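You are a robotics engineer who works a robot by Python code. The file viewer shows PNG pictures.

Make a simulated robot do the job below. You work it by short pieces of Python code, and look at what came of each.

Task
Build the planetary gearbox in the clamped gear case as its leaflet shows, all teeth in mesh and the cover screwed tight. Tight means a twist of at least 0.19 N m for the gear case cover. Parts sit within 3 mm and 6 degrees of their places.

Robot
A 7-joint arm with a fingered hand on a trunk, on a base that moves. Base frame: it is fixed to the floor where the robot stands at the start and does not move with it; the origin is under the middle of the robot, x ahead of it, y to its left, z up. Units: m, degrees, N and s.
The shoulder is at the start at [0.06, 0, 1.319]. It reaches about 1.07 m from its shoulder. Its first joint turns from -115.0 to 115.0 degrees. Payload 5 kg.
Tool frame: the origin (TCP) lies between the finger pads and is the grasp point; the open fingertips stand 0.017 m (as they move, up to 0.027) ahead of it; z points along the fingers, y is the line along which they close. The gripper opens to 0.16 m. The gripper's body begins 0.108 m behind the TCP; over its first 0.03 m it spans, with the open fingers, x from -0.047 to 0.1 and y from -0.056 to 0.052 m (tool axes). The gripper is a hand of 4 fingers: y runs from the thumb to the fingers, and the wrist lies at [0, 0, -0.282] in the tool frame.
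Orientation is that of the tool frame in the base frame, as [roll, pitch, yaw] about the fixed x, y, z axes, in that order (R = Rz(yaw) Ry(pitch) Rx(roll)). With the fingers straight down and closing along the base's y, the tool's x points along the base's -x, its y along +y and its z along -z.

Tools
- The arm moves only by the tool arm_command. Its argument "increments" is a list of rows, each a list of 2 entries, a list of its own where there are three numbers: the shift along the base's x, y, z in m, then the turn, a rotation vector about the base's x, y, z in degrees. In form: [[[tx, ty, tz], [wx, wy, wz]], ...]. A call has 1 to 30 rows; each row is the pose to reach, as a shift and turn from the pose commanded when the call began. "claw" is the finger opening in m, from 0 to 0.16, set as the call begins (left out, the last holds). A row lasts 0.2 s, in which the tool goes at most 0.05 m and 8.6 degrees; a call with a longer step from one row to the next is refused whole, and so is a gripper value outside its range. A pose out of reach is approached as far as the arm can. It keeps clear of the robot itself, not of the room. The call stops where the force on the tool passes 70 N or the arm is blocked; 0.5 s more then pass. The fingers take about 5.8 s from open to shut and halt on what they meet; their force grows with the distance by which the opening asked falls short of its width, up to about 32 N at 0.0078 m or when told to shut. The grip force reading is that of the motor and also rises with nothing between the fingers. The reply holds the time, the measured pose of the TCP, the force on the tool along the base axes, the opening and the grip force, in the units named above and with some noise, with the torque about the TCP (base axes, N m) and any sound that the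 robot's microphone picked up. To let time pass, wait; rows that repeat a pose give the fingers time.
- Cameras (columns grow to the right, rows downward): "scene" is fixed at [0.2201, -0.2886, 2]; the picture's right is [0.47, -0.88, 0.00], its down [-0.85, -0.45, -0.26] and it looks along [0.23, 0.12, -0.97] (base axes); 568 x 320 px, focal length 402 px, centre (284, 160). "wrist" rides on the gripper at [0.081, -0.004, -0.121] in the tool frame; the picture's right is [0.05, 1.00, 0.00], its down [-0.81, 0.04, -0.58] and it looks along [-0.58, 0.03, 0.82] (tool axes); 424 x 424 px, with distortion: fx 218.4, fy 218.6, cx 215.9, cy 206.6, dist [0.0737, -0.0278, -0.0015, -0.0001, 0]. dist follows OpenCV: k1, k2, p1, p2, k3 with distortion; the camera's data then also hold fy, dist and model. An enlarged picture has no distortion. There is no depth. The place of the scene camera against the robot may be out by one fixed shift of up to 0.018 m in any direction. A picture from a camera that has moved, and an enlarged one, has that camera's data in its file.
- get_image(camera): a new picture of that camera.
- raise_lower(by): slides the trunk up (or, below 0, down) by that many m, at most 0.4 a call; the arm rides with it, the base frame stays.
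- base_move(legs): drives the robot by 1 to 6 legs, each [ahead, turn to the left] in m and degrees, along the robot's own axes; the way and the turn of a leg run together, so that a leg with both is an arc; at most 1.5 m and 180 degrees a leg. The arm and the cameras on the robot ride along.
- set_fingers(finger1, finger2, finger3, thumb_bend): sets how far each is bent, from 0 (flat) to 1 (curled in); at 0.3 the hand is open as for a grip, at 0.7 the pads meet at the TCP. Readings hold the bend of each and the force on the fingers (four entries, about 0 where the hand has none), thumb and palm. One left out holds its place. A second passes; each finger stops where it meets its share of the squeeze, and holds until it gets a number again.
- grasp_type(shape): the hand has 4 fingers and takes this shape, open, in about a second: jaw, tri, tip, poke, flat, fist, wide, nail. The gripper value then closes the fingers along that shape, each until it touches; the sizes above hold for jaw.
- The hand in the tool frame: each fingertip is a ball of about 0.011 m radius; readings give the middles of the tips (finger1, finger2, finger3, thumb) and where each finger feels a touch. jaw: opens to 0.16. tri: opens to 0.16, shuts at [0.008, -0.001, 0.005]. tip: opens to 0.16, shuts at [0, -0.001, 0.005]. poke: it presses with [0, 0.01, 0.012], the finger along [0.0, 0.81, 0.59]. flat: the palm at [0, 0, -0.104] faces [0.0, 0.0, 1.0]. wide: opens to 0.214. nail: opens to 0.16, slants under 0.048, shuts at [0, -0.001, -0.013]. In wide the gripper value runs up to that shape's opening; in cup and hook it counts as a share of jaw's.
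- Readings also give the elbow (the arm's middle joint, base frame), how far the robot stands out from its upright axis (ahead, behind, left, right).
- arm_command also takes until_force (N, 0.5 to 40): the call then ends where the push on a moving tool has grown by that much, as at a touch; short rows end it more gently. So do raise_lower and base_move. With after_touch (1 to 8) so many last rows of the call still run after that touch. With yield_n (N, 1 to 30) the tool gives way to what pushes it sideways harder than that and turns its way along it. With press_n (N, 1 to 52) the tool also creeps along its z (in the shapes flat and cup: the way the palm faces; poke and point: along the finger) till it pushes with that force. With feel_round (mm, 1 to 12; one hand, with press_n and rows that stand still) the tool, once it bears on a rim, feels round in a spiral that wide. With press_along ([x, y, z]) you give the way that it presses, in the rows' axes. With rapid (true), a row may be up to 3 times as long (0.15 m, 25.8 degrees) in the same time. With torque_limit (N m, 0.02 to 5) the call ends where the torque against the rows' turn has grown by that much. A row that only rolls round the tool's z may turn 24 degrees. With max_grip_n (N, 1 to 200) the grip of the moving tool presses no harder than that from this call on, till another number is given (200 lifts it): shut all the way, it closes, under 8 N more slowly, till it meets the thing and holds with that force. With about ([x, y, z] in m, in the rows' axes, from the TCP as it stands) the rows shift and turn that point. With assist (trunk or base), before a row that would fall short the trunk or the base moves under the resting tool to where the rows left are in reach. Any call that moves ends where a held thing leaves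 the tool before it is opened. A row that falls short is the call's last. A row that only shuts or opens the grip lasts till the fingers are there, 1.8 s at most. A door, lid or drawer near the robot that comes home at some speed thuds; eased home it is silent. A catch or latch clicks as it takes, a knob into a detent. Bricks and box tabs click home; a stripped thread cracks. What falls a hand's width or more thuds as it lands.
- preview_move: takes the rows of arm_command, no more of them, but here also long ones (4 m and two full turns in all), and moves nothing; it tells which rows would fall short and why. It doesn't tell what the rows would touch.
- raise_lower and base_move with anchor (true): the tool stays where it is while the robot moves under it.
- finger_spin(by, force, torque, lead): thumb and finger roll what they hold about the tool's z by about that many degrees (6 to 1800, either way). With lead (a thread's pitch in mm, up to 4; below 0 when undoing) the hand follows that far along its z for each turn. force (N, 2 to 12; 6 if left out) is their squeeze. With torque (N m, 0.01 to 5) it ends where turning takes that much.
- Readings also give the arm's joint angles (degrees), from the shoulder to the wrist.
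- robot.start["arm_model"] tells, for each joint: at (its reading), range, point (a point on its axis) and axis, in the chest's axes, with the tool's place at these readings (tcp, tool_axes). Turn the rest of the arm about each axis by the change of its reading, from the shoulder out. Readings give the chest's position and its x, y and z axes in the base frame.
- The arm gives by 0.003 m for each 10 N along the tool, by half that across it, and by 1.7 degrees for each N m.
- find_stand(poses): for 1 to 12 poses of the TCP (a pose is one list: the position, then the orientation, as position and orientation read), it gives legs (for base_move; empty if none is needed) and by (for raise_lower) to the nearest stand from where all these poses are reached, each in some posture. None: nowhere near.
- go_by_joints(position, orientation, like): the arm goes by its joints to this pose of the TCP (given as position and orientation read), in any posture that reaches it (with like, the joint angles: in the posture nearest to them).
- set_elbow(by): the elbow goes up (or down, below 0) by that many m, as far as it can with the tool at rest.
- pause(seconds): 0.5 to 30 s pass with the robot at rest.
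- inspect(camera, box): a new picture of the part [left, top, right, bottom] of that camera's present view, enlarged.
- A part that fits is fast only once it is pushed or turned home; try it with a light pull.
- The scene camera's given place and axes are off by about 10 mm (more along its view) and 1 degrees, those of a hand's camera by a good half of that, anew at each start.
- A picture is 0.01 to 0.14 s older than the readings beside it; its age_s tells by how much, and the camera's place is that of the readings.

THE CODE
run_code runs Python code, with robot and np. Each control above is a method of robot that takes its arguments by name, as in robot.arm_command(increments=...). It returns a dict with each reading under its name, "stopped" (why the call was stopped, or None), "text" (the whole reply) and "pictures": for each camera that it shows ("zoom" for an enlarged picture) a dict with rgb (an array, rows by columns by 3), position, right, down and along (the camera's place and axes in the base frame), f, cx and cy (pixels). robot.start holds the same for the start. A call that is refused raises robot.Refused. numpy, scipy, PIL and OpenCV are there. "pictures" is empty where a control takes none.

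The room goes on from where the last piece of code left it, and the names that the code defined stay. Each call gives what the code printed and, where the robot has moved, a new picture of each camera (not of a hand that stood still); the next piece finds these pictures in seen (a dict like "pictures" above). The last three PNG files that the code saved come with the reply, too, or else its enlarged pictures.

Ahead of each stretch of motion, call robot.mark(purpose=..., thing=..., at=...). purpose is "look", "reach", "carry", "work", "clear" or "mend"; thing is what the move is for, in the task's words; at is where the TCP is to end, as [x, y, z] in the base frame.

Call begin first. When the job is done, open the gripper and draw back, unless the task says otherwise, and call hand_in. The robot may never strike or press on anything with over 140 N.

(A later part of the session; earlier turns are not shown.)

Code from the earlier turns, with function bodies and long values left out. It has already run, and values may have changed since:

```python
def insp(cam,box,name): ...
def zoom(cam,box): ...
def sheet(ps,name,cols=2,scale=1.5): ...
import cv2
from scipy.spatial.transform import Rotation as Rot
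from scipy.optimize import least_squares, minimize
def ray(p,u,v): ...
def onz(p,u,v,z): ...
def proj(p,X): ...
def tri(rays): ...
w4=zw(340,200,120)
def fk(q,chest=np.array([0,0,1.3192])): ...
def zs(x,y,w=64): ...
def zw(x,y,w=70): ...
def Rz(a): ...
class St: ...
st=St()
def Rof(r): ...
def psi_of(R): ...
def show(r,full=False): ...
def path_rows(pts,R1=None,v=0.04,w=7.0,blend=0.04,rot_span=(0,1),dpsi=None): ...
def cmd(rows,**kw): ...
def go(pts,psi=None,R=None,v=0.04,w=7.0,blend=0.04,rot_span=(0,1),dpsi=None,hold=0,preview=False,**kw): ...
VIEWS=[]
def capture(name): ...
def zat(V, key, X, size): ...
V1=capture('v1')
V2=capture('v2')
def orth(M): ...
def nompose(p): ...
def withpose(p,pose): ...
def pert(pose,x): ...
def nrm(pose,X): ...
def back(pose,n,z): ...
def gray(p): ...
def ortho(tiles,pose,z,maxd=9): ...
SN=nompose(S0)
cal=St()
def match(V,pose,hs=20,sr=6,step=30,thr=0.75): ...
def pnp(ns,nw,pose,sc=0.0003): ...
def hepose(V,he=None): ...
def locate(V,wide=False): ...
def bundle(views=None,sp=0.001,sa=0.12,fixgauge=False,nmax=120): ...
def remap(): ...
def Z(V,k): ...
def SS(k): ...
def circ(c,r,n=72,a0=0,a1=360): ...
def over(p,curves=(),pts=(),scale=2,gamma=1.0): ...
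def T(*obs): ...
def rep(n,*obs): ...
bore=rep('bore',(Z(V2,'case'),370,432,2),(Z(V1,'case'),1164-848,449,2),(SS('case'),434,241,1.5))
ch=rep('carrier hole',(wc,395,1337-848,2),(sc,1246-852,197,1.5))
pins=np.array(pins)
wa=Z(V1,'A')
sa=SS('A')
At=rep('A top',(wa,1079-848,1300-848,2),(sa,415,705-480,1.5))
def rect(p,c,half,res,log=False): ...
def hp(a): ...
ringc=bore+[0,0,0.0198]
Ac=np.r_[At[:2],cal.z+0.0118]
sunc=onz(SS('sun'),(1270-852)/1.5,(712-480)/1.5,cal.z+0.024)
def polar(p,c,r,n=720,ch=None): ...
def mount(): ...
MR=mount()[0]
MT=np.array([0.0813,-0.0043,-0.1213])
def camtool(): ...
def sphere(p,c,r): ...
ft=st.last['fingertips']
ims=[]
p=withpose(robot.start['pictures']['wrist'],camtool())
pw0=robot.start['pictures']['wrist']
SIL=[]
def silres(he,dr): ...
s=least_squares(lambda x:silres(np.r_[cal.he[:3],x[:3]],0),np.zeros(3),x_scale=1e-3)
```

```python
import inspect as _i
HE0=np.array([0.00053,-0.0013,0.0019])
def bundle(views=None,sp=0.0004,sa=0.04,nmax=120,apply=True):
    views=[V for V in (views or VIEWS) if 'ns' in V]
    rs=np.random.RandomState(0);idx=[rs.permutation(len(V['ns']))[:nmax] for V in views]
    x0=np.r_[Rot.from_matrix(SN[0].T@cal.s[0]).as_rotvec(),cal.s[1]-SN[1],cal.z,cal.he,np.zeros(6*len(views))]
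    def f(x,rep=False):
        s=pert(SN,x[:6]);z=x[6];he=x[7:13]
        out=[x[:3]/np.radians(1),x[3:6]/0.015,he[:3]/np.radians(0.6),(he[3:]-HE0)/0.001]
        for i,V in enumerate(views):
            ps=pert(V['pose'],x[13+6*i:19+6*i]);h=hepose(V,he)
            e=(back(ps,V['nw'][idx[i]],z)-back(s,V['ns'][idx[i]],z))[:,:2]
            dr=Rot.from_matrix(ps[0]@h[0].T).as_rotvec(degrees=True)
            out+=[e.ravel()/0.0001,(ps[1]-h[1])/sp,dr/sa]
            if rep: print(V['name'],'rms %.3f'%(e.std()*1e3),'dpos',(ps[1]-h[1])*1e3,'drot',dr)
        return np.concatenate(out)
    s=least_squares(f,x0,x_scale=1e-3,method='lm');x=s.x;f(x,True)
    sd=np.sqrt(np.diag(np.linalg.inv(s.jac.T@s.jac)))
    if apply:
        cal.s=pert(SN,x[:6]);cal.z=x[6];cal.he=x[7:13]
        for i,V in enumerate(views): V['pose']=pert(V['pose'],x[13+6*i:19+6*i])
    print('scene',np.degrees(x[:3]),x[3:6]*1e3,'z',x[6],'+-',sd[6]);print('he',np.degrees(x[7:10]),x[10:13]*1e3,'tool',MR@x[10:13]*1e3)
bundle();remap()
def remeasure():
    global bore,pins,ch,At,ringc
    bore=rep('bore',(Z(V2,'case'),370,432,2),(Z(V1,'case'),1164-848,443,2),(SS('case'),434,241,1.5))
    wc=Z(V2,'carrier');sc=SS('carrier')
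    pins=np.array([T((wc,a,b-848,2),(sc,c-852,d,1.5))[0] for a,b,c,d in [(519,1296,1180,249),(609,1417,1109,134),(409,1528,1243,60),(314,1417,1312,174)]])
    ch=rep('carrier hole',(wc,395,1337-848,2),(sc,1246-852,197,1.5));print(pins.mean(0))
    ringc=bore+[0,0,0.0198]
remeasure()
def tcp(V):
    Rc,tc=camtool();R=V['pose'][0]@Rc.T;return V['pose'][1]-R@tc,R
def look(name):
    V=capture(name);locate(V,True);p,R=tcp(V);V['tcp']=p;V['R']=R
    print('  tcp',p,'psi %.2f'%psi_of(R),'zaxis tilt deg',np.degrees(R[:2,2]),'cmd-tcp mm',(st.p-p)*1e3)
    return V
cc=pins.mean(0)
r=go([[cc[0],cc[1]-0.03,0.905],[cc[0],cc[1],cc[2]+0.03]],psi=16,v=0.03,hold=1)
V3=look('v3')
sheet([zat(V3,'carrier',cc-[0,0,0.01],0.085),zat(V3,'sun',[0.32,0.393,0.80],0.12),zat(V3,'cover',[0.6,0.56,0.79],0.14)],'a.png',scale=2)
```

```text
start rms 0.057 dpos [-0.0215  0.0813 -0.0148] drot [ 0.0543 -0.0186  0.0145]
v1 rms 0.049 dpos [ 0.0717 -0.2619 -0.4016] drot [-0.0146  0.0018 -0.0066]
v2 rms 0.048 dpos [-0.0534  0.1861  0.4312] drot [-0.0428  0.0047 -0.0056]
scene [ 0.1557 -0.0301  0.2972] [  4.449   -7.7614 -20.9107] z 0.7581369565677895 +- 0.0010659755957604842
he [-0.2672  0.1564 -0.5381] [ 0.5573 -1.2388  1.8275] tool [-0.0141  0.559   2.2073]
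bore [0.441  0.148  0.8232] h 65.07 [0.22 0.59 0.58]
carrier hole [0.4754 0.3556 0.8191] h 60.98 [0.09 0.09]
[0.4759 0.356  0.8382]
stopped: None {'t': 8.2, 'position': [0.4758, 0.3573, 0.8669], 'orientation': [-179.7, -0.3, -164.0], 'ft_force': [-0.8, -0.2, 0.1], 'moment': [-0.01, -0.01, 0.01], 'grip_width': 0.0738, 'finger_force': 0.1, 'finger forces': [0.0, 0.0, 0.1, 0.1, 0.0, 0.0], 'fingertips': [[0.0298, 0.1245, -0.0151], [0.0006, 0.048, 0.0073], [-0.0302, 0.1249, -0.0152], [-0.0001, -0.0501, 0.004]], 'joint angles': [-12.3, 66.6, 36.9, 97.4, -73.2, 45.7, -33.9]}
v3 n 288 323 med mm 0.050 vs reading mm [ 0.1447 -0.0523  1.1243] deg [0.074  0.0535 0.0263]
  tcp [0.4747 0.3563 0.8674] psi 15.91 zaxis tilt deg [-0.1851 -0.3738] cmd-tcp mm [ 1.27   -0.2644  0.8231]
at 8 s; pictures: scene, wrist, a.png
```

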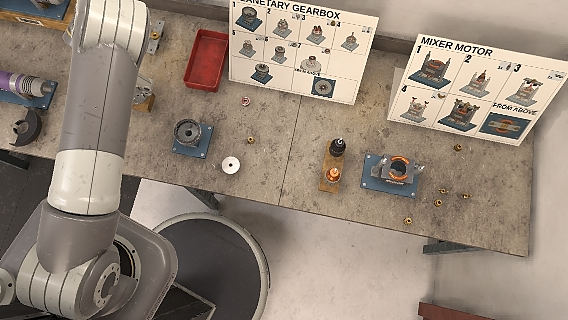

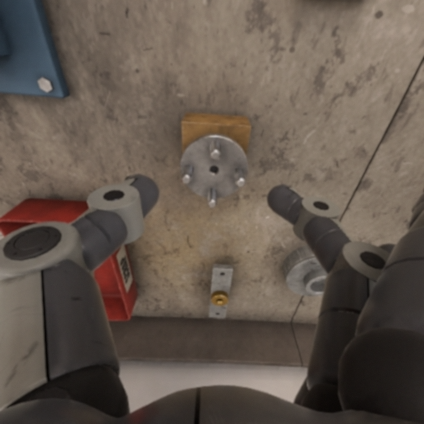

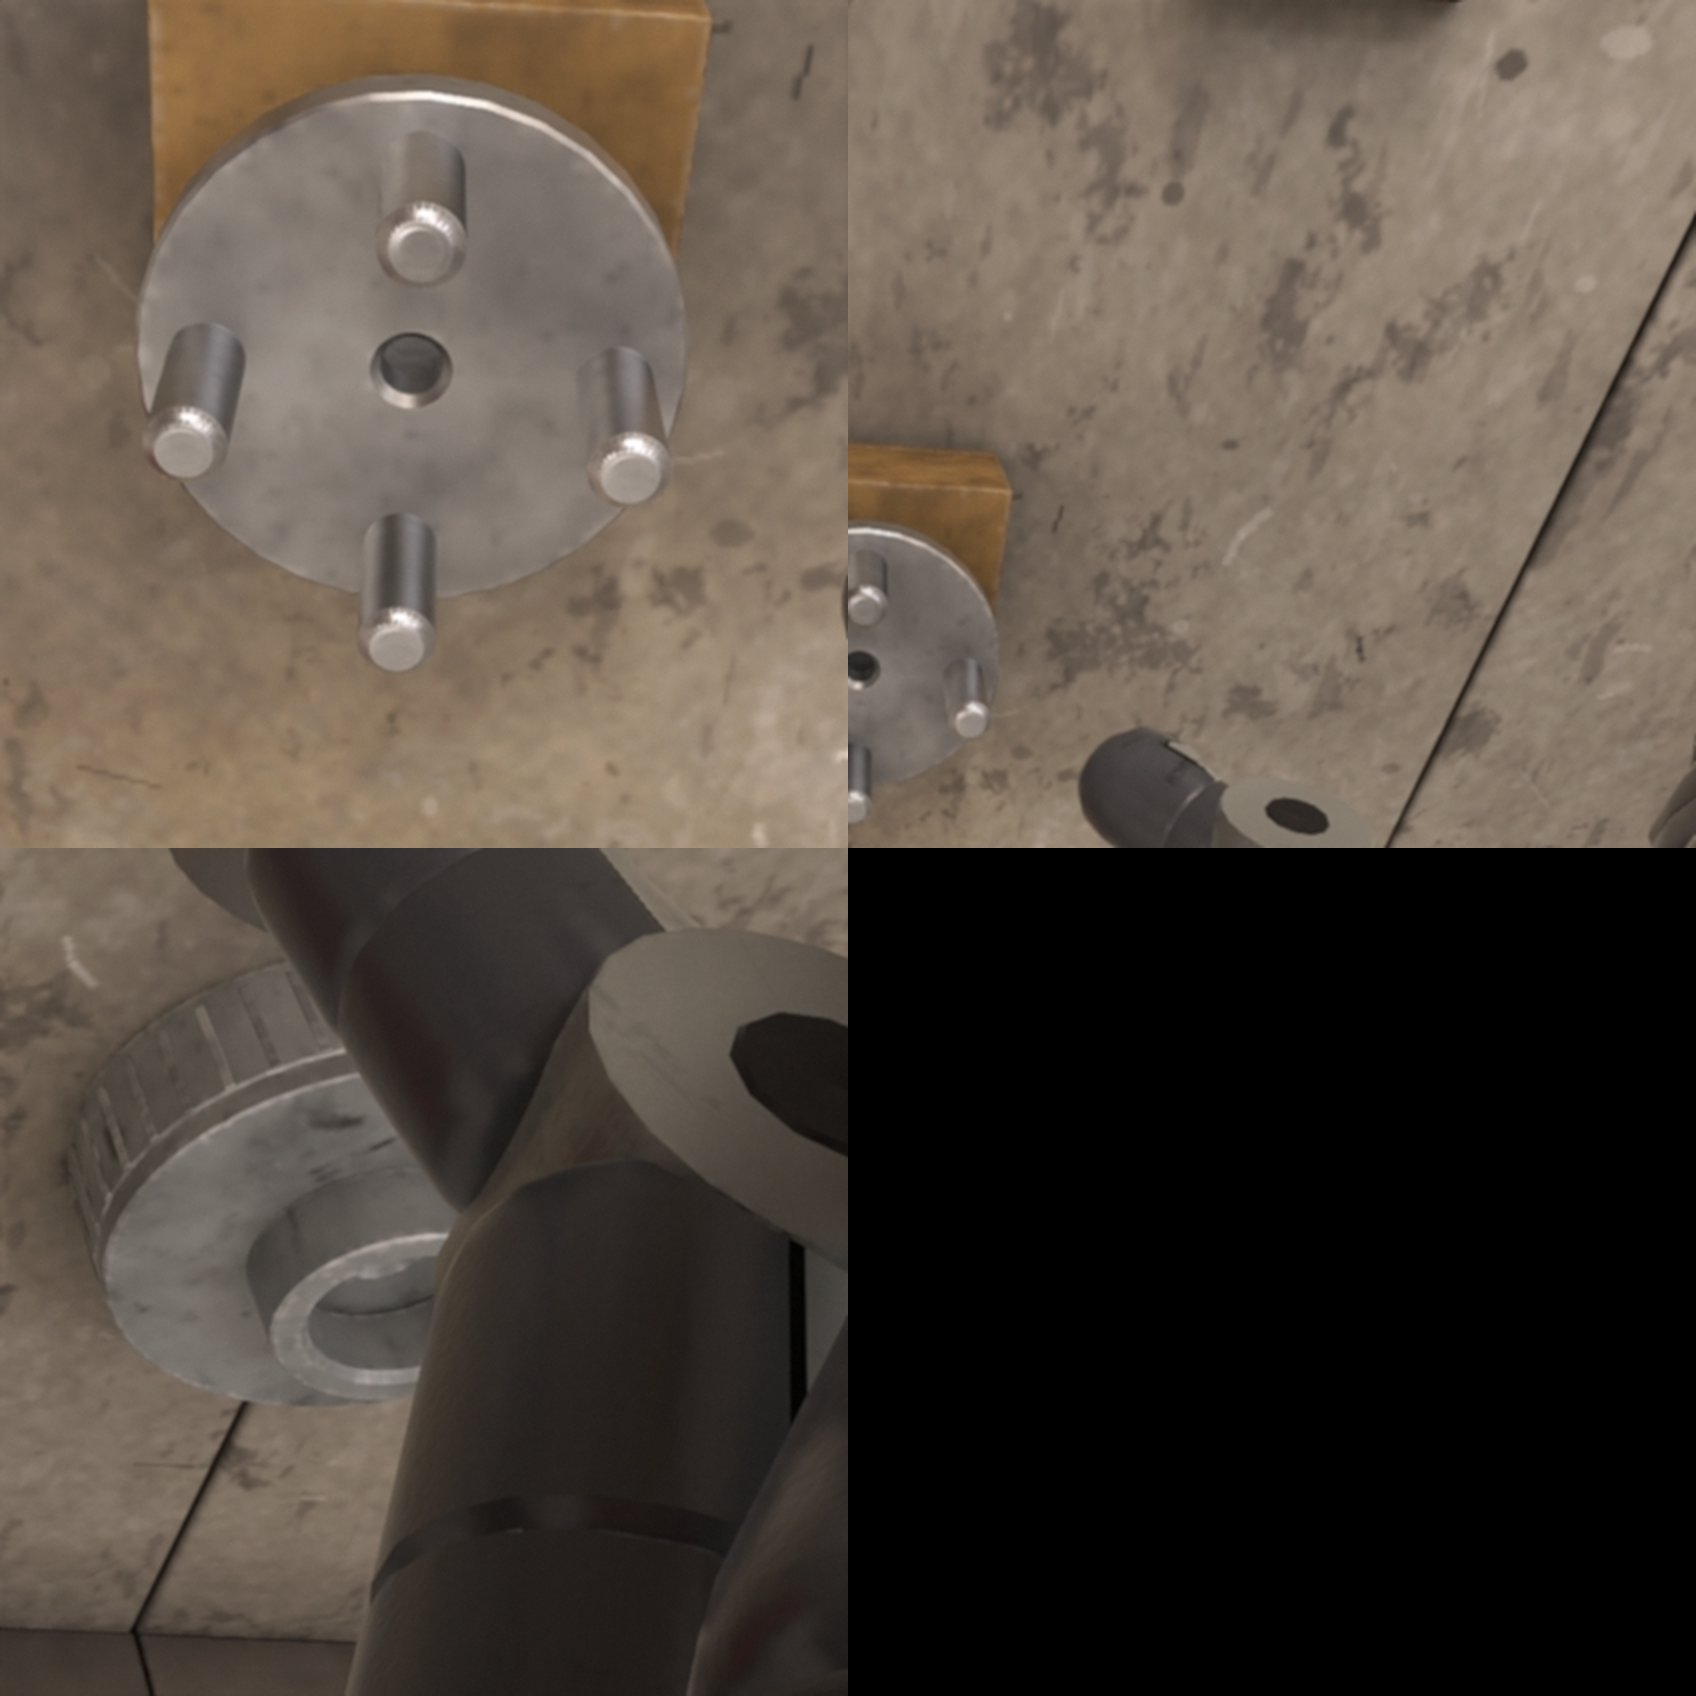

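```python
bundle();remap();remeasure()
w3_=Z(V3,'carrier');wc=Z(V2,'carrier');sc=SS('carrier')
pins=np.array([rep('pin',(wc,a,b-848,2),(sc,c-852,d,1.5),(w3_,e,f,2)) for a,b,c,d,e,f in [(519,1296,1180,249,420,250),(609,1417,1109,134,631,477),(409,1528,1243,60,395,648),(314,1417,1312,174,182,451)]])
ch=rep('carrier hole',(wc,395,1337-848,2),(sc,1246-852,197,1.5),(w3_,411,370,2))
cc=pins.mean(0);print(cc,np.degrees(np.arctan2(*(pins-cc)[:,[1,0]].T)))
def tcp_read():
    # TCP from the camera's reported place (less noisy than the pose reading)
    p=robot.get_image(camera='wrist')['pictures']['wrist'];R,t=nompose(p);Rt=R@MR.T
    return t-Rt@MT,Rt
def off(V):
    p,R=tcp(V);return st.p-p
tgt=np.r_[(cc[:2]+ch[:2])/2,ch[2]+0.0175]
o=off(V3);print(tgt,o)
r=go(tgt+o,v=0.012,hold=1,claw=0.060)
V4=look('v4');print((tgt-V4['tcp'])*1e3)
sheet([zat(V4,'carrier',cc-[0,0,0.01],0.11)],'a.png',scale=2,cols=1)
```

```text
start rms 0.057 dpos [-0.0323 -0.012  -0.1941] drot [ 0.0338 -0.0214  0.0059]
v1 rms 0.050 dpos [ 0.0556 -0.2372 -0.6804] drot [-0.0334 -0.0075 -0.0122]
v2 rms 0.048 dpos [-0.0808  0.2257  0.1291] drot [-0.0605 -0.0054 -0.0112]
v3 rms 0.039 dpos [0.0544 0.0288 0.7602] drot [0.0534 0.0315 0.0195]
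scene [ 0.156  -0.0145  0.2864] [  4.3788  -7.5799 -20.868 ] z 0.7578035471043545 +- 0.0010399973782281714
he [-0.2661  0.1775 -0.5405] [ 0.4705 -1.1598  1.8799] tool [-0.1134  0.4774  2.2045]
bore [0.4412 0.148  0.8229] h 65.10 [0.23 0.59 0.58]
carrier hole [0.4755 0.3556 0.8188] h 60.97 [0.08 0.08]
[0.476  0.356  0.8379]
pin [0.4556 0.3496 0.8386] h 80.78 [0.15 0.21 0.32]
pin [0.4701 0.376  0.8382] h 80.39 [0.16 0.28 0.16]
pin [0.4959 0.3612 0.8385] h 80.71 [0.11 0.11 0.07]
pin [0.4814 0.3352 0.8387] h 80.87 [0.14 0.21 0.1 ]
carrier hole [0.4754 0.3554 0.819 ] h 61.18 [0.1  0.08 0.02]
[0.4758 0.3555 0.8385] [-163.7086  105.5071   15.8186  -74.3857]
[0.4756 0.3555 0.8365] [ 0.0013 -0.0003  0.0012]
stopped: None {'t': 9.6, 'position': [0.476, 0.3548, 0.8386], 'orientation': [-179.7, -0.1, -164.0], 'ft_force': [0.6, 0.0, 0.0], 'moment': [-0.03, -0.02, -0.01], 'grip_width': 0.0607, 'finger_force': 0.1, 'finger forces': [0.0, 0.0, 0.0, 0.1, 0.0, 0.0], 'fingertips': [[0.0298, 0.1245, -0.0151], [0.0003, 0.0403, 0.0055], [-0.0302, 0.1249, -0.0152], [-0.0003, -0.0429, 0.0043]], 'joint angles': [-13.4, 69.7, 35.1, 95.3, -74.2, 43.7, -32.9]}
v4 n 255 283 med mm 0.046 vs reading mm [ 0.275  -0.5602  0.0799] deg [ 0.0438 -0.0079  0.0289]
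  tcp [0.4764 0.3547 0.838 ] psi 15.94 zaxis tilt deg [-0.1589 -0.3497] cmd-tcp mm [ 0.476   0.5256 -0.3548]
[-0.8357  0.8189 -1.5214]
at 10 s; pictures: scene, wrist, a.png
```

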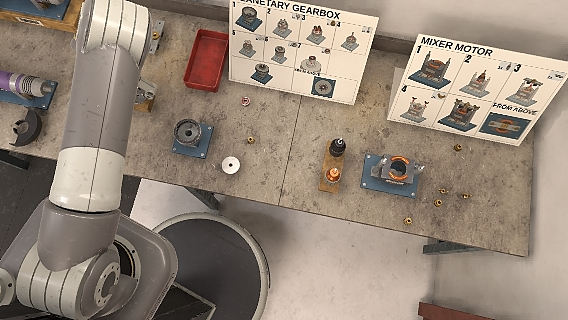

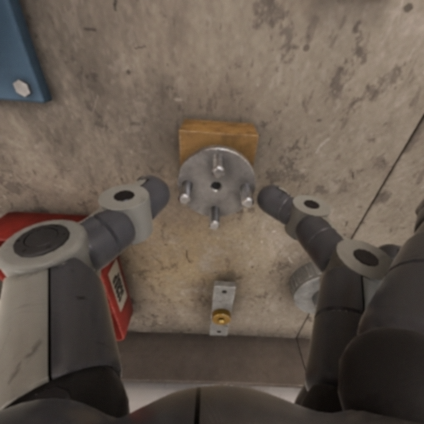

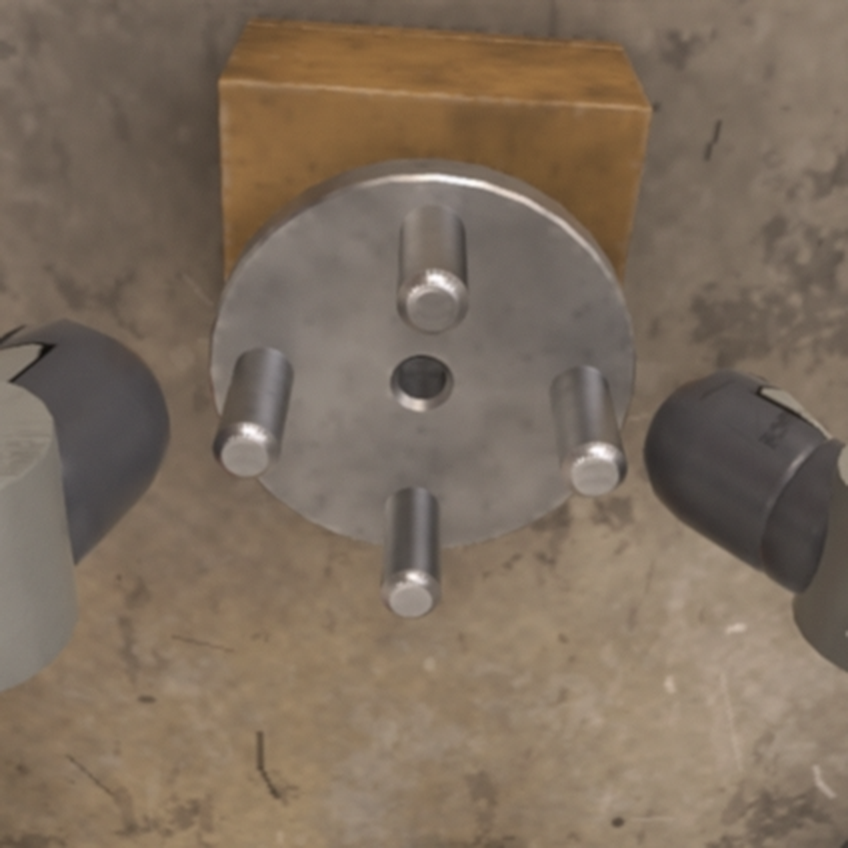

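```python
def grip(d=(0,0,0),n=3,**kw):
    rows=[[[float(x) for x in d],[0,0,0]]]*n
    r=cmd(rows,**kw);show(r);return r
r=grip([-0.0008,0.0010,-0.002],n=2,claw=0.0,max_grip_n=14)
print(r['text'])
V5=look('v5')
sheet([zat(V5,'carrier',cc-[0,0,0.01],0.09)],'a.png',scale=2,cols=1)
```

```text
stopped: None {'t': 10.4, 'position': [0.4764, 0.3563, 0.8361], 'orientation': [-179.7, -0.1, -164.0], 'ft_force': [-0.3, -0.2, 0.4], 'moment': [0.0, 0.01, -0.01], 'grip_width': 0.048, 'finger_force': 5.6, 'finger forces': [0.0, 1.2, 0.0, 0.1, 1.4, 0.0], 'fingertips': [[0.0298, 0.1245, -0.0151], [0.0005, 0.0352, 0.0059], [-0.0302, 0.1249, -0.0152], [-0.0003, -0.0354, 0.0041]], 'joint angles': [-13.6, 69.9, 34.9, 95.2, -74.3, 43.5, -32.7]}
t: 10.4
position: [0.4764, 0.3563, 0.8361]
orientation: [-179.7, -0.1, -164.0]
ft_force: [-0.3, -0.2, 0.4]
moment: [0.0, 0.01, -0.01]
grip_width: 0.048
finger_force: 5.6
shape: tip
bend: [0.02, 0.58, 0.02, 0.58]
finger forces: [0.0, 1.2, 0.0, 0.1, 1.4, 0.0]
fingertips: [[0.0298, 0.1245, -0.0151], [0.0005, 0.0352, 0.0059], [-0.0302, 0.1249, -0.0152], [-0.0003, -0.0354, 0.0041]]
touch: [-, [0.0006, 0.0246, 0.0058], -, [0.001, -0.0252, 0.0041]]
joint angles: [-13.6, 69.9, 34.9, 95.2, -74.3, 43.5, -32.7]
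elbow: [0.4191, 0.1101, 1.4212]
joints allow a turn about the tool's z of: [300.0, -140.0]
trunk travel left (down, up): [-0.928, 0.062]
robot x, y, heading: [0.0015, -0.0011, -0.2]
stands out: [0.538, 0.302, 0.501, 0.345]
chest position: [-0.0, 0.0018, 1.3188]
chest axes: [[1.0, 0.0, -0.0001], [0.0, 1.0, -0.0002], [0.0001, 0.0002, 1.0]]
v5 n 253 283 med mm 0.045 vs reading mm [-0.2521 -0.9981  0.49  ] deg [0.0829 0.1    0.1374]
  tcp [0.4761 0.3555 0.8361] psi 15.93 zaxis tilt deg [-0.1179 -0.3104] cmd-tcp mm [ 0.0099  0.6851 -0.437 ]
at 10 s; pictures: scene, wrist, a.png
```

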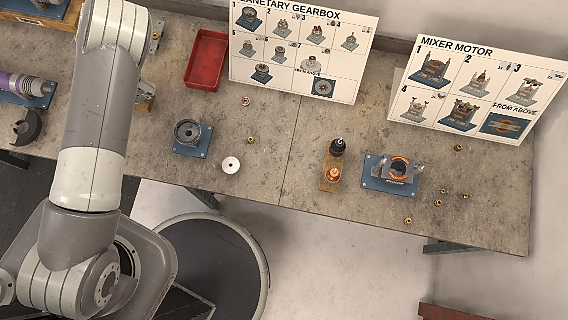

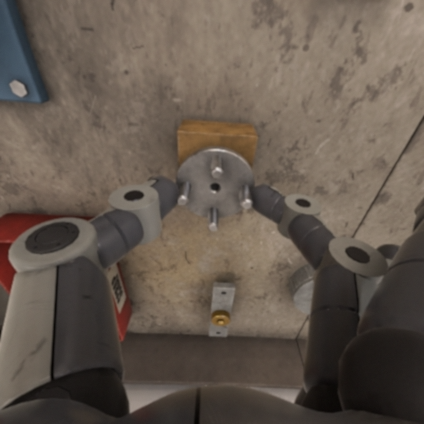

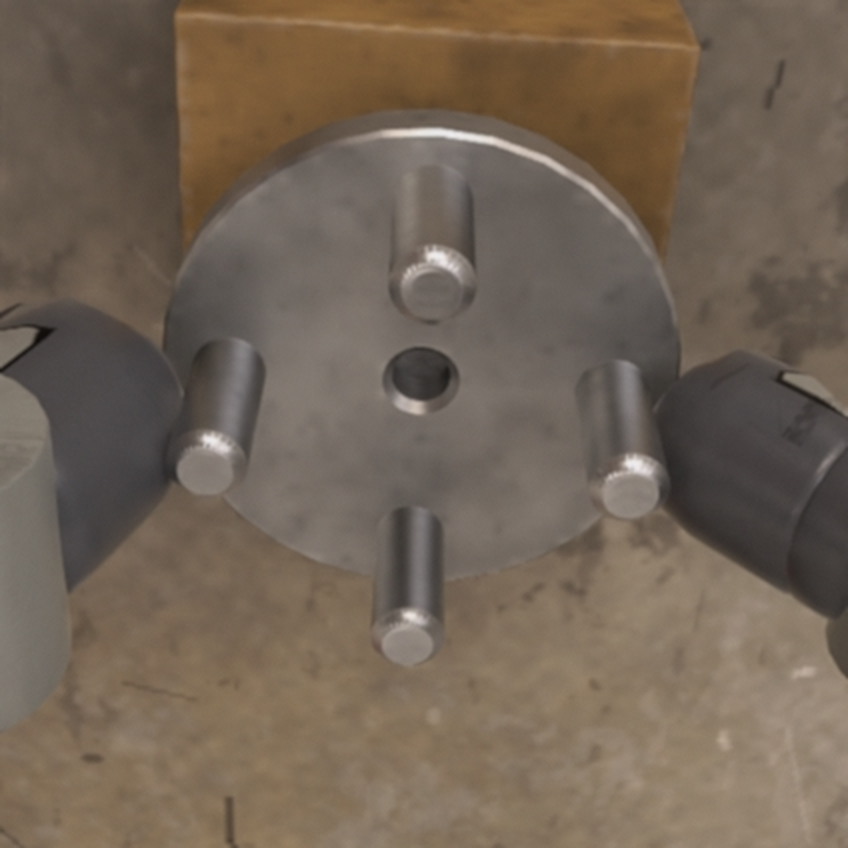

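```python
robot.mark(purpose='carry',thing='planet carrier',at=[0.441,0.148,0.862])
rows=[[[0,0,z],[0,0,0]] for z in (0,0.0005,0.002,0.006,0.012,0.018,0.022)]
r=cmd(rows);print(r['text'])
V6=look('v6')
sheet([zat(V6,'carrier',cc+[0,0,0.012],0.09)],'a.png',scale=2,cols=1)
```

```text
t: 12.3
position: [0.4757, 0.3573, 0.8585]
orientation: [-179.7, -0.1, -164.0]
ft_force: [0.6, -0.1, -2.9]
moment: [0.01, 0.02, -0.01]
grip_width: 0.0445
finger_force: 14.1
shape: tip
bend: [0.27, 0.59, 0.27, 0.59]
finger forces: [0.0, 12.6, 0.0, 0.0, 12.6, 0.0]
fingertips: [[0.0299, 0.0935, 0.0039], [0.0002, 0.033, 0.0057], [-0.0307, 0.0941, 0.004], [-0.0003, -0.0345, 0.0037]]
touch: [-, [0.002, 0.0254, 0.0071], -, [0.0019, -0.0241, 0.0039]]
joint angles: [-12.4, 67.8, 36.8, 96.8, -74.4, 45.3, -33.1]
elbow: [0.4183, 0.1027, 1.4356]
joints allow a turn about the tool's z of: [310.0, -140.0]
trunk travel left (down, up): [-0.928, 0.062]
robot x, y, heading: [0.0015, -0.0011, -0.2]
stands out: [0.537, 0.302, 0.471, 0.345]
chest position: [-0.0, 0.0022, 1.3191]
chest axes: [[1.0, 0.0, -0.0001], [0.0, 1.0, -0.0005], [0.0001, 0.0005, 1.0]]
v6 n 248 280 med mm 0.045 vs reading mm [-0.6926 -0.7956 -0.319 ] deg [0.0574 0.1026 0.0783]
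  tcp [0.4747 0.3564 0.8575] psi 15.93 zaxis tilt deg [-0.0792 -0.2781] cmd-tcp mm [ 1.368  -0.1849  0.1053]
at 12 s; pictures: scene, wrist, a.png
```

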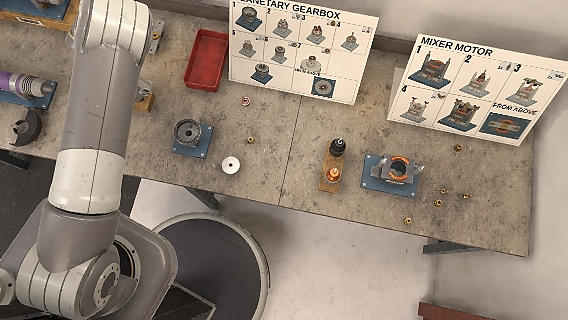

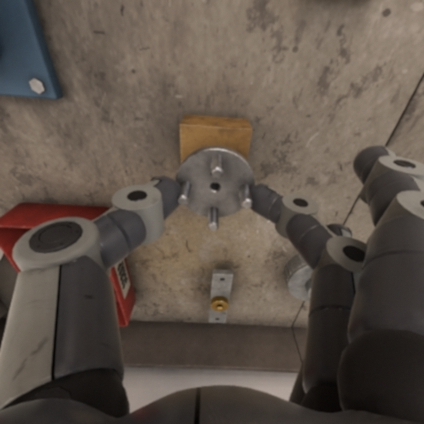

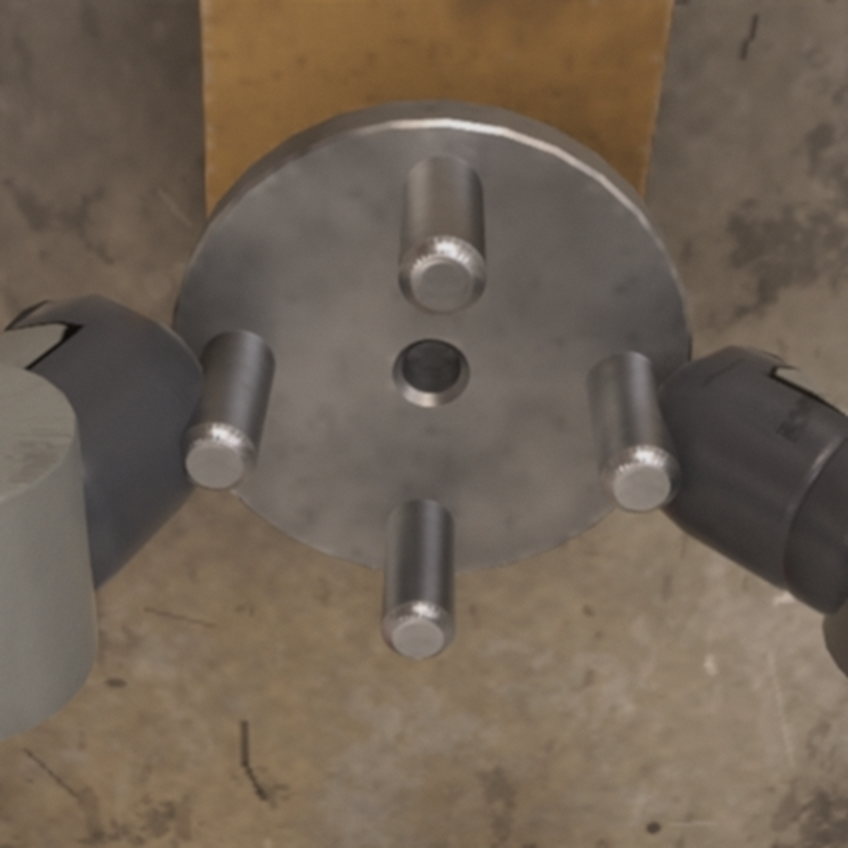

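```python
def edgefit(obs,x0,build,iters=(6,3,2),fs=0.7,prior=None,verbose=True,chan=None,sig=1.0):
    # obs: list of pictures; build(x,i) -> list of (3D polyline, polarity) seen in picture i
    x=np.array(x0,float)
    G=[cv2.GaussianBlur((p['rgb'].astype(np.float32).mean(2) if chan is None else chan(p['rgb'].astype(np.float32))),(0,0),sig) for p in obs]
    for sr in iters:
        data=[]
        for i,p in enumerate(obs):
            for j,(C,pol) in enumerate(build(x,i)):
                uv=proj(p,C);t=np.gradient(uv,axis=0);n=np.c_[t[:,1],-t[:,0]];n/=np.linalg.norm(n,axis=1)[:,None]+1e-12
                s=np.arange(-sr-1,sr+1.01,0.25);Q=(uv[:,None]+n[:,None]*s[None,:,None]-0.5).astype(np.float32)
                I=cv2.remap(G[i],Q[...,0],Q[...,1],cv2.INTER_CUBIC,borderMode=cv2.BORDER_REPLICATE)
                d=I[:,8:]-I[:,:-8];d=np.abs(d) if pol==0 else d*pol
                k=d.argmax(1);w=d.max(1);ok=(k>0)&(k<d.shape[1]-1)&(w>2)
                data.append((i,j,uv+n*s[4:-4][k][:,None],n,ok*np.minimum(1,np.maximum(w,0)/12)))
        def f(x):
            B=[build(x,i) for i in range(len(obs))]
            o=[((proj(obs[i],B[i][j][0])-q)*n).sum(1)*w for i,j,q,n,w in data]
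            if prior: o.append(prior(x))
            return np.concatenate(o)
        s=least_squares(f,x,loss='cauchy',f_scale=fs,x_scale='jac');x=s.x
    if verbose: print('fit',x,'med px %.2f'%np.median(np.abs(s.fun[s.fun!=0])))
    return x
obs=[Z(V2,'case'),Z(V1,'case'),SS('case')]
bcase=lambda x,i:[(circ([x[0],x[1],x[2]],x[3]),0),(circ([x[0],x[1],x[4]],x[5],150),0)]
xc=edgefit(obs,[bore[0],bore[1],bore[2]+0.0005,0.0115,bore[2]+0.020,0.0398],bcase)
print(xc*1e3)
sheet([over(p,[c for c,_ in bcase(xc,0)],gamma=.7) for p in obs[:2]],'b.png',scale=1)
CC=xc[:2].copy();ZF=xc[2];ZR=ZF+0.020
r=go([[st.p[0],st.p[1],0.945],[CC[0]+0.001,CC[1],0.945],[CC[0]+0.001,CC[1],0.907]],v=0.025,blend=0.035,hold=1)
V7=look('v7')
sheet([zat(V7,'carrier',V7['tcp']-[0,0,0.007],0.09),zat(V7,'case',np.r_[CC,ZF+0.02],0.12)],'a.png',scale=2,cols=2)
```

```text
fit [0.4415 0.148  0.8221 0.0102 0.8426 0.0398] med px 0.27
[441.516  148.0495 822.1348  10.1961 842.566   39.8247]
stopped: None {'t': 15.7, 'position': [0.442, 0.1486, 0.9068], 'orientation': [-179.7, -0.1, -164.0], 'ft_force': [-0.6, 0.2, -2.3], 'moment': [0.0, -0.04, -0.01], 'grip_width': 0.0445, 'finger_force': 14.1, 'finger forces': [0.0, 12.4, 0.0, 0.0, 12.6, 0.0], 'fingertips': [[0.0299, 0.0935, 0.0039], [0.0002, 0.033, 0.0057], [-0.0307, 0.0941, 0.004], [-0.0003, -0.0345, 0.0037]], 'joint angles': [9.7, 51.6, 33.4, 124.8, -80.3, 31.6, -31.2]}
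v7 n 231 302 med mm 0.053 vs reading mm [-0.7993 -0.1045 -0.2153] deg [ 0.0745 -0.0802  0.0284]
  tcp [0.4419 0.1475 0.9071] psi 15.91 zaxis tilt deg [-0.1533 -0.3176] cmd-tcp mm [ 0.6383  0.5028 -0.1339]
at 16 s; pictures: scene, wrist, b.png, a.png
```

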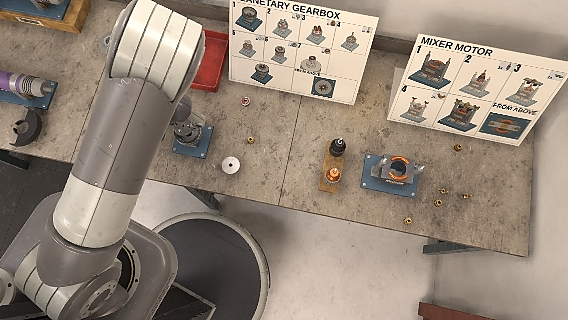

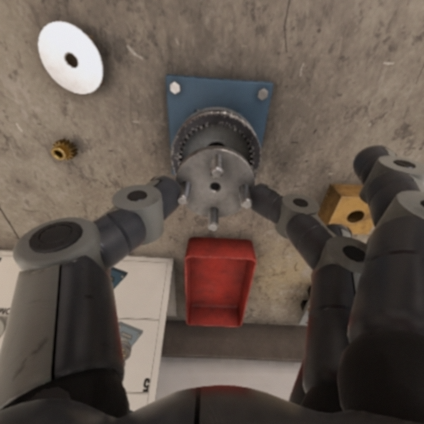

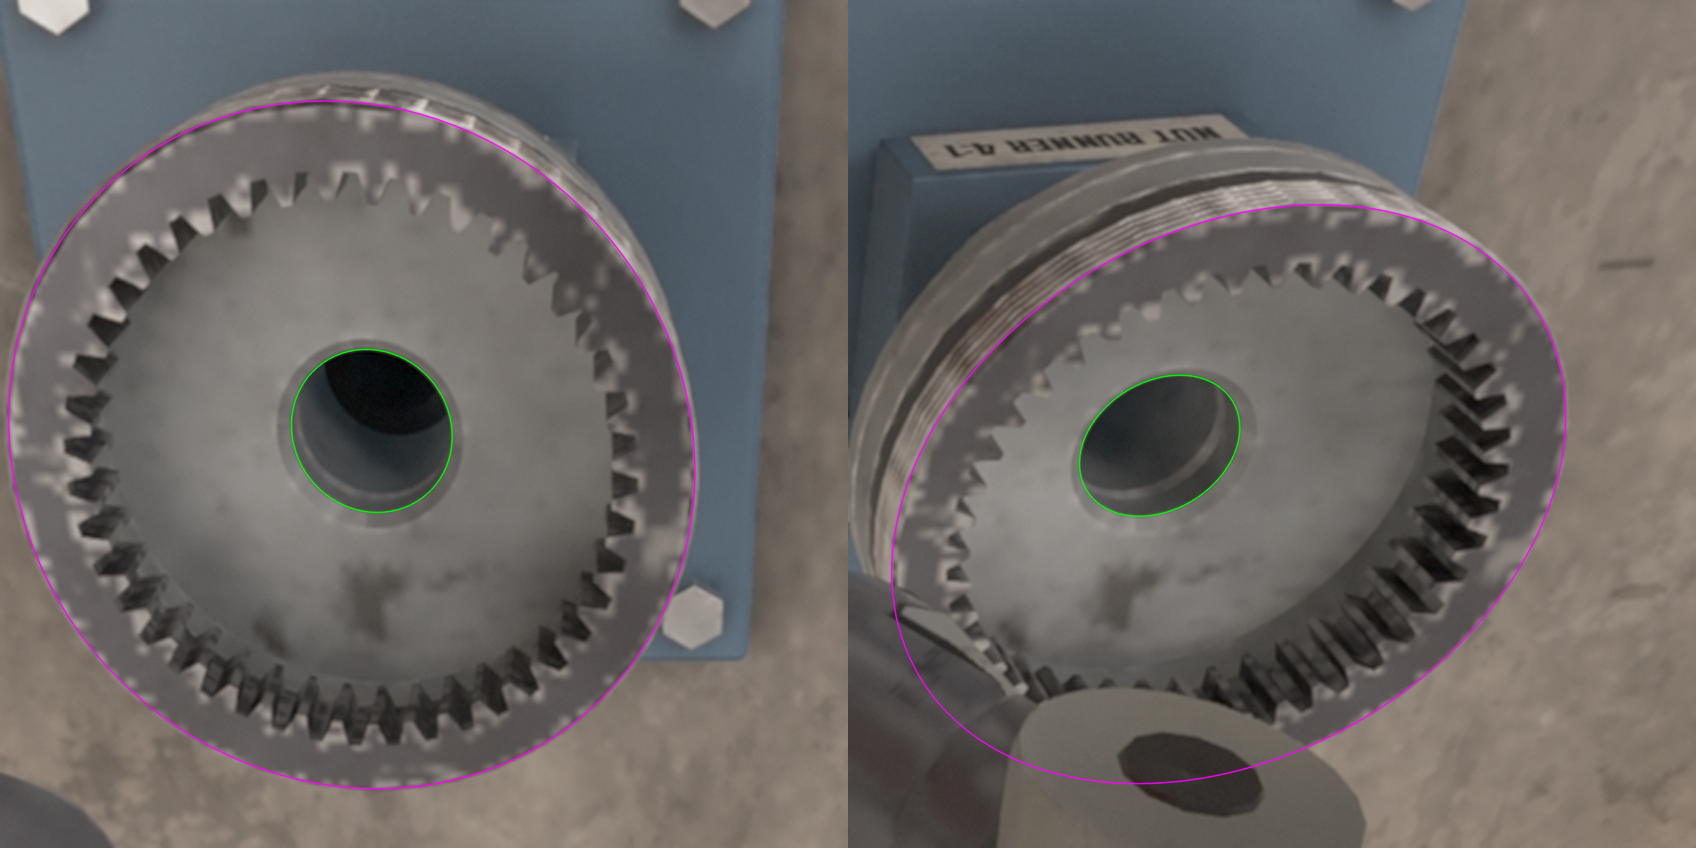

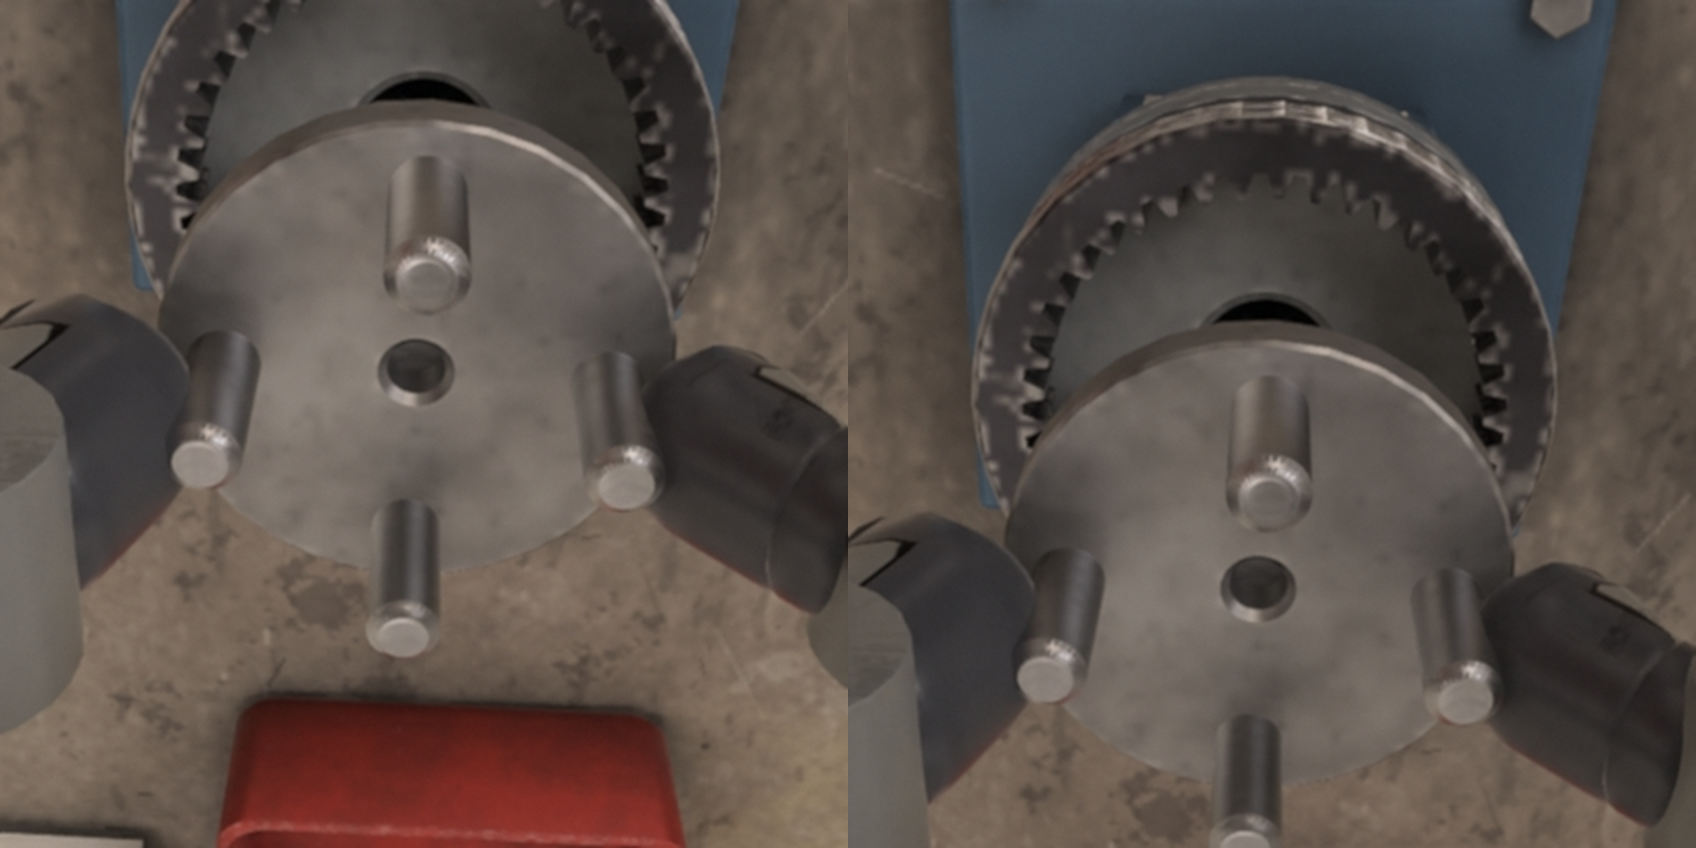

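```python
ZR=0.8428;ZF=ZR-0.0195
def carrier_pose(p,px,c0,a0=16,h=0.0195,s=2):
    M=np.array([[0.021*np.cos(np.radians(a)),0.021*np.sin(np.radians(a)),h] for a in (180,90,0,-90)]+[[0,0,0]])
    def f(x):
        R=Rot.from_rotvec([x[3],x[4],0],degrees=True).as_matrix()@Rz(x[5]);return (proj(p,M@R.T+x[:3])-np.array(px)/s).ravel()
    o=least_squares(f,np.r_[c0,0,0,a0],x_scale='jac');print(o.x,o.fun.round(2));return o.x
x=carrier_pose(Z(V3,'carrier'),[(420,250),(631,477),(395,648),(182,451),(411,370)],ch)
x=carrier_pose(Z(V7,'carrier'),[(425,281),(624,488),(402,637),(200,465),(415,372)],V7['tcp']-[0,0,0.017])
print(CC)
sz=withpose(zs(186,128,50),cal.s)
sheet([over(sz,[circ(np.r_[CC,ZR],0.0398),np.array([np.r_[CC,ZF],np.r_[CC,0.89]])],gamma=.7,scale=2.5)],'a.png',cols=1,scale=1)
```

```text
[ 0.475   0.3552  0.8201  0.0298  0.3169 16.0364] [ 0.07  0.22  0.03 -0.06  0.31 -0.06 -0.31 -0.28 -0.1   0.17]
[ 0.4408  0.1473  0.8902  0.0476  0.3145 16.2266] [ 0.1   0.92  0.59 -0.86 -0.01 -0.2  -0.8  -0.69  0.14  0.81]
[0.4415 0.148 ]
at 16 s; pictures: a.png
```

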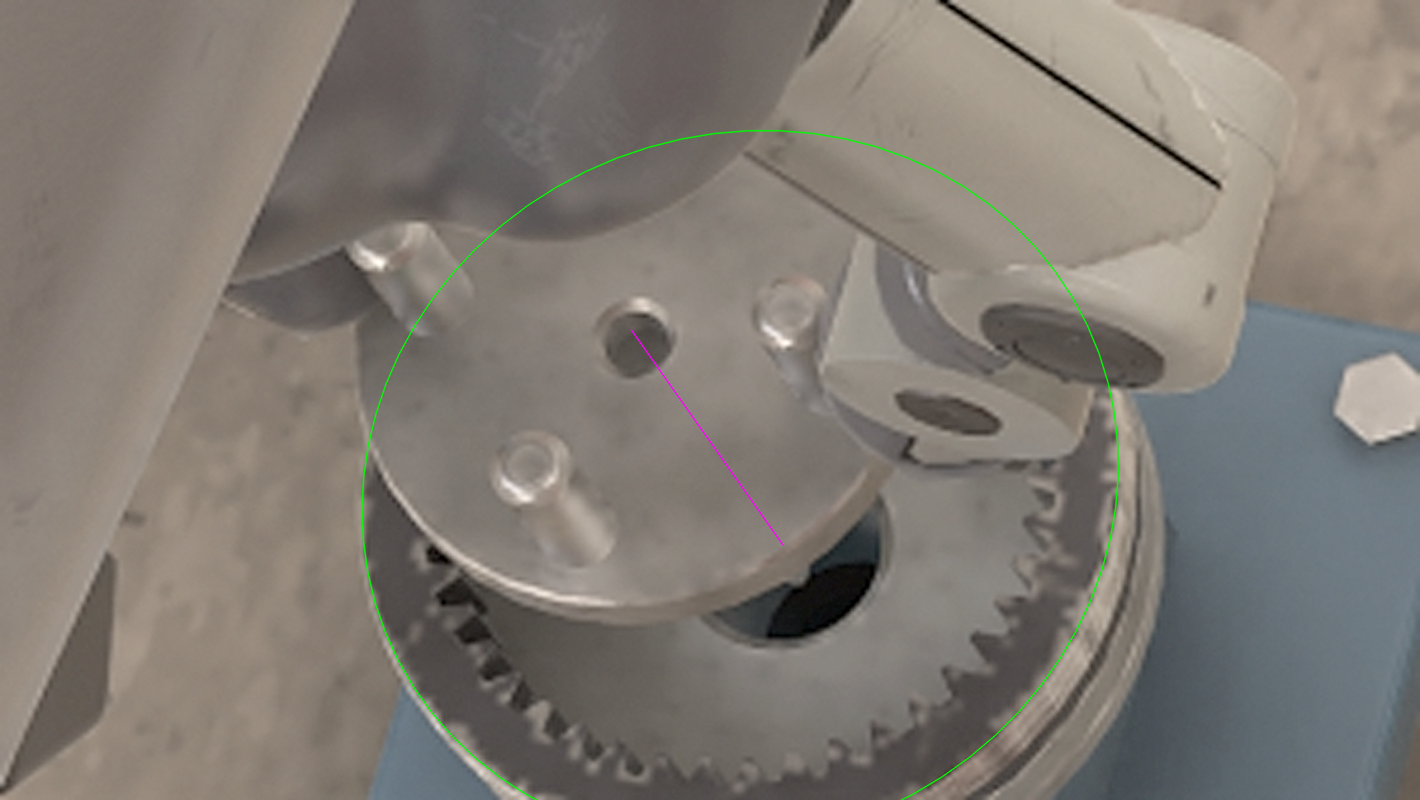

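```python
def lower(dxy,dz,step=0.004,first=2,rv=(0,0,0),hold=0,**kw):
    n=max(int(np.ceil(abs(dz)/step)),first)
    rows=[[[float(dxy[0]*min(1,(i+1)/first)),float(dxy[1]*min(1,(i+1)/first)),float(dz*(i+1)/n)],[float(a*min(1,(i+1)/first)) for a in rv]] for i in range(n)]
    r=cmd(rows+[rows[-1]]*hold,**kw);show(r);return r
r=lower([0.0004,0.0007],0.8603-0.9071,step=0.0045,until_force=5)
V8=look('v8')
sheet([zat(V8,'case',np.r_[CC,ZF+0.025],0.11)],'a.png',scale=2,cols=1)
```

```text
stopped: stopped in row 11: the force on the tool changed by as much as was asked; the commanded pose now lies on the row's line, as far along as the tool got {'t': 18.6, 'position': [0.4434, 0.1491, 0.8643], 'orientation': [-179.7, -0.1, -164.0], 'ft_force': [0.2, -0.8, -2.4], 'moment': [0.01, 0.03, 0.02], 'grip_width': 0.0445, 'finger_force': 13.4, 'finger forces': [0.0, 13.7, 0.0, 0.0, 12.8, 0.1], 'fingertips': [[0.0299, 0.0935, 0.0039], [0.0002, 0.033, 0.0057], [-0.0307, 0.0941, 0.004], [-0.0003, -0.0345, 0.0037]], 'joint angles': [5.6, 56.7, 28.2, 122.1, -86.3, 27.8, -23.9]}
v8 n 184 228 med mm 0.060 vs reading mm [-1.0306  0.6198 -1.0037] deg [ 0.0598 -0.0082 -0.0175]
  tcp [0.4424 0.1479 0.864 ] psi 15.94 zaxis tilt deg [-0.1059 -0.2902] cmd-tcp mm [0.9629 1.234  0.2787]
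at 19 s; pictures: scene, wrist, a.png
```

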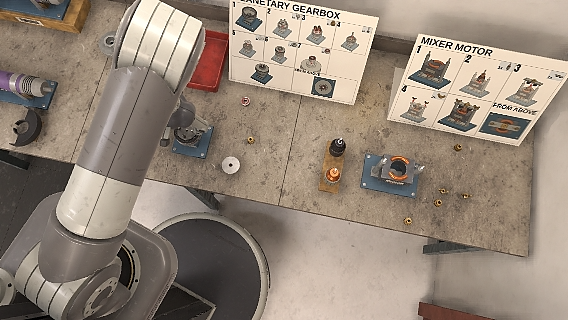

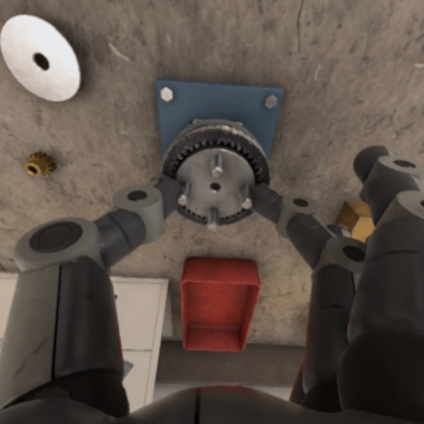

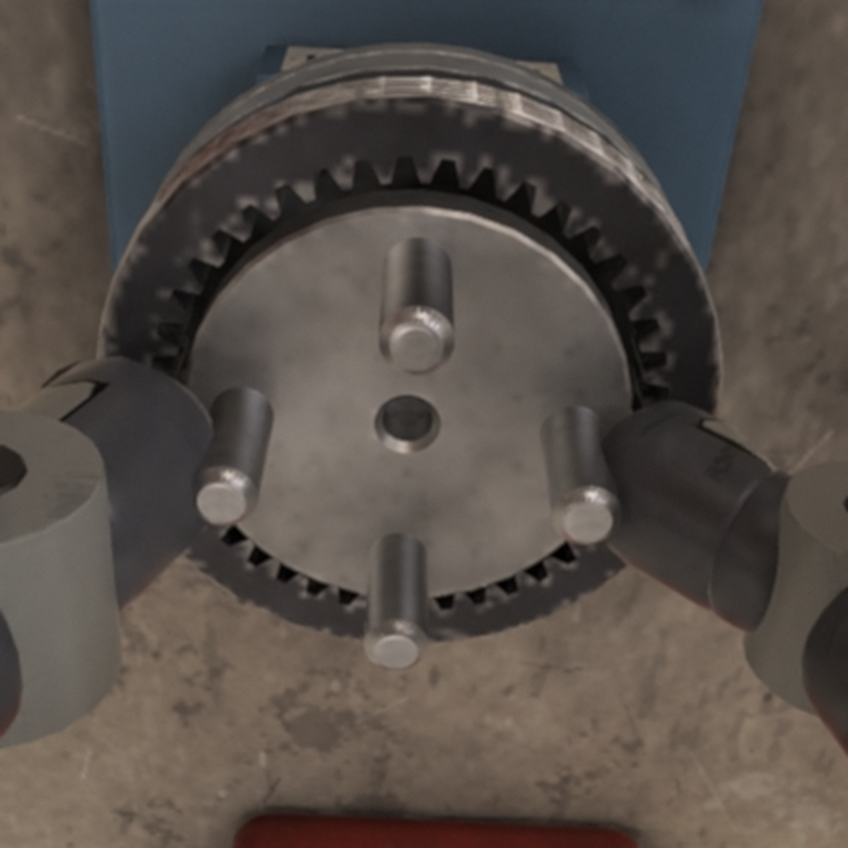

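```python
print(st.last['text'])
x=carrier_pose(Z(V8,'case'),[(415,348),(589,523),(395,651),(222,501),(407,423)],V8['tcp']-[0,0,0.017])
sz=withpose(zs(186,130,50),cal.s)
sheet([over(sz,[circ(np.r_[CC,ZR],0.0398),circ(np.r_[CC,x[2]],0.004),circ(np.r_[CC,x[2]],0.0275)],gamma=.7,scale=2.5)],'a.png',cols=1,scale=1)
sheet([over(Z(V8,'case'),[circ(np.r_[CC,ZR],0.0398),circ(np.r_[CC,x[2]],0.004),circ(np.r_[CC,x[2]],0.0275),circ(np.r_[CC,ZR],0.0334)],gamma=.7,scale=3)],'b.png',cols=1,scale=1)
```

```text
t: 18.6
position: [0.4434, 0.1491, 0.8643]
orientation: [-179.7, -0.1, -164.0]
ft_force: [0.2, -0.8, -2.4]
moment: [0.01, 0.03, 0.02]
grip_width: 0.0445
finger_force: 13.4
shape: tip
bend: [0.27, 0.59, 0.27, 0.59]
finger forces: [0.0, 13.7, 0.0, 0.0, 12.8, 0.1]
fingertips: [[0.0299, 0.0935, 0.0039], [0.0002, 0.033, 0.0057], [-0.0307, 0.0941, 0.004], [-0.0003, -0.0345, 0.0037]]
touch: [-, [0.0008, 0.0261, 0.0075], -, [0.002, -0.0252, 0.0036]]
joint angles: [5.6, 56.7, 28.2, 122.1, -86.3, 27.8, -23.9]
elbow: [0.4042, -0.0162, 1.5067]
joints allow a turn about the tool's z of: [340.0, -140.0]
trunk travel left (down, up): [-0.929, 0.061]
robot x, y, heading: [0.0015, -0.0011, -0.2]
stands out: [0.504, 0.302, 0.345, 0.345]
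chest position: [0.0001, -0.0006, 1.3187]
chest axes: [[1.0, 0.0, -0.0001], [0.0, 1.0, -0.0001], [0.0001, 0.0001, 1.0]]
stopped in row 11: the force on the tool changed by as much as was asked; the commanded pose now lies on the row's line, as far along as the tool got
[ 0.441   0.1477  0.8473  0.1913  0.9618 16.186 ] [ 0.49 -0.12 -0.48 -0.13  0.26 -0.39 -0.76  0.36  0.51  0.29]
at 19 s; pictures: a.png, b.png
```

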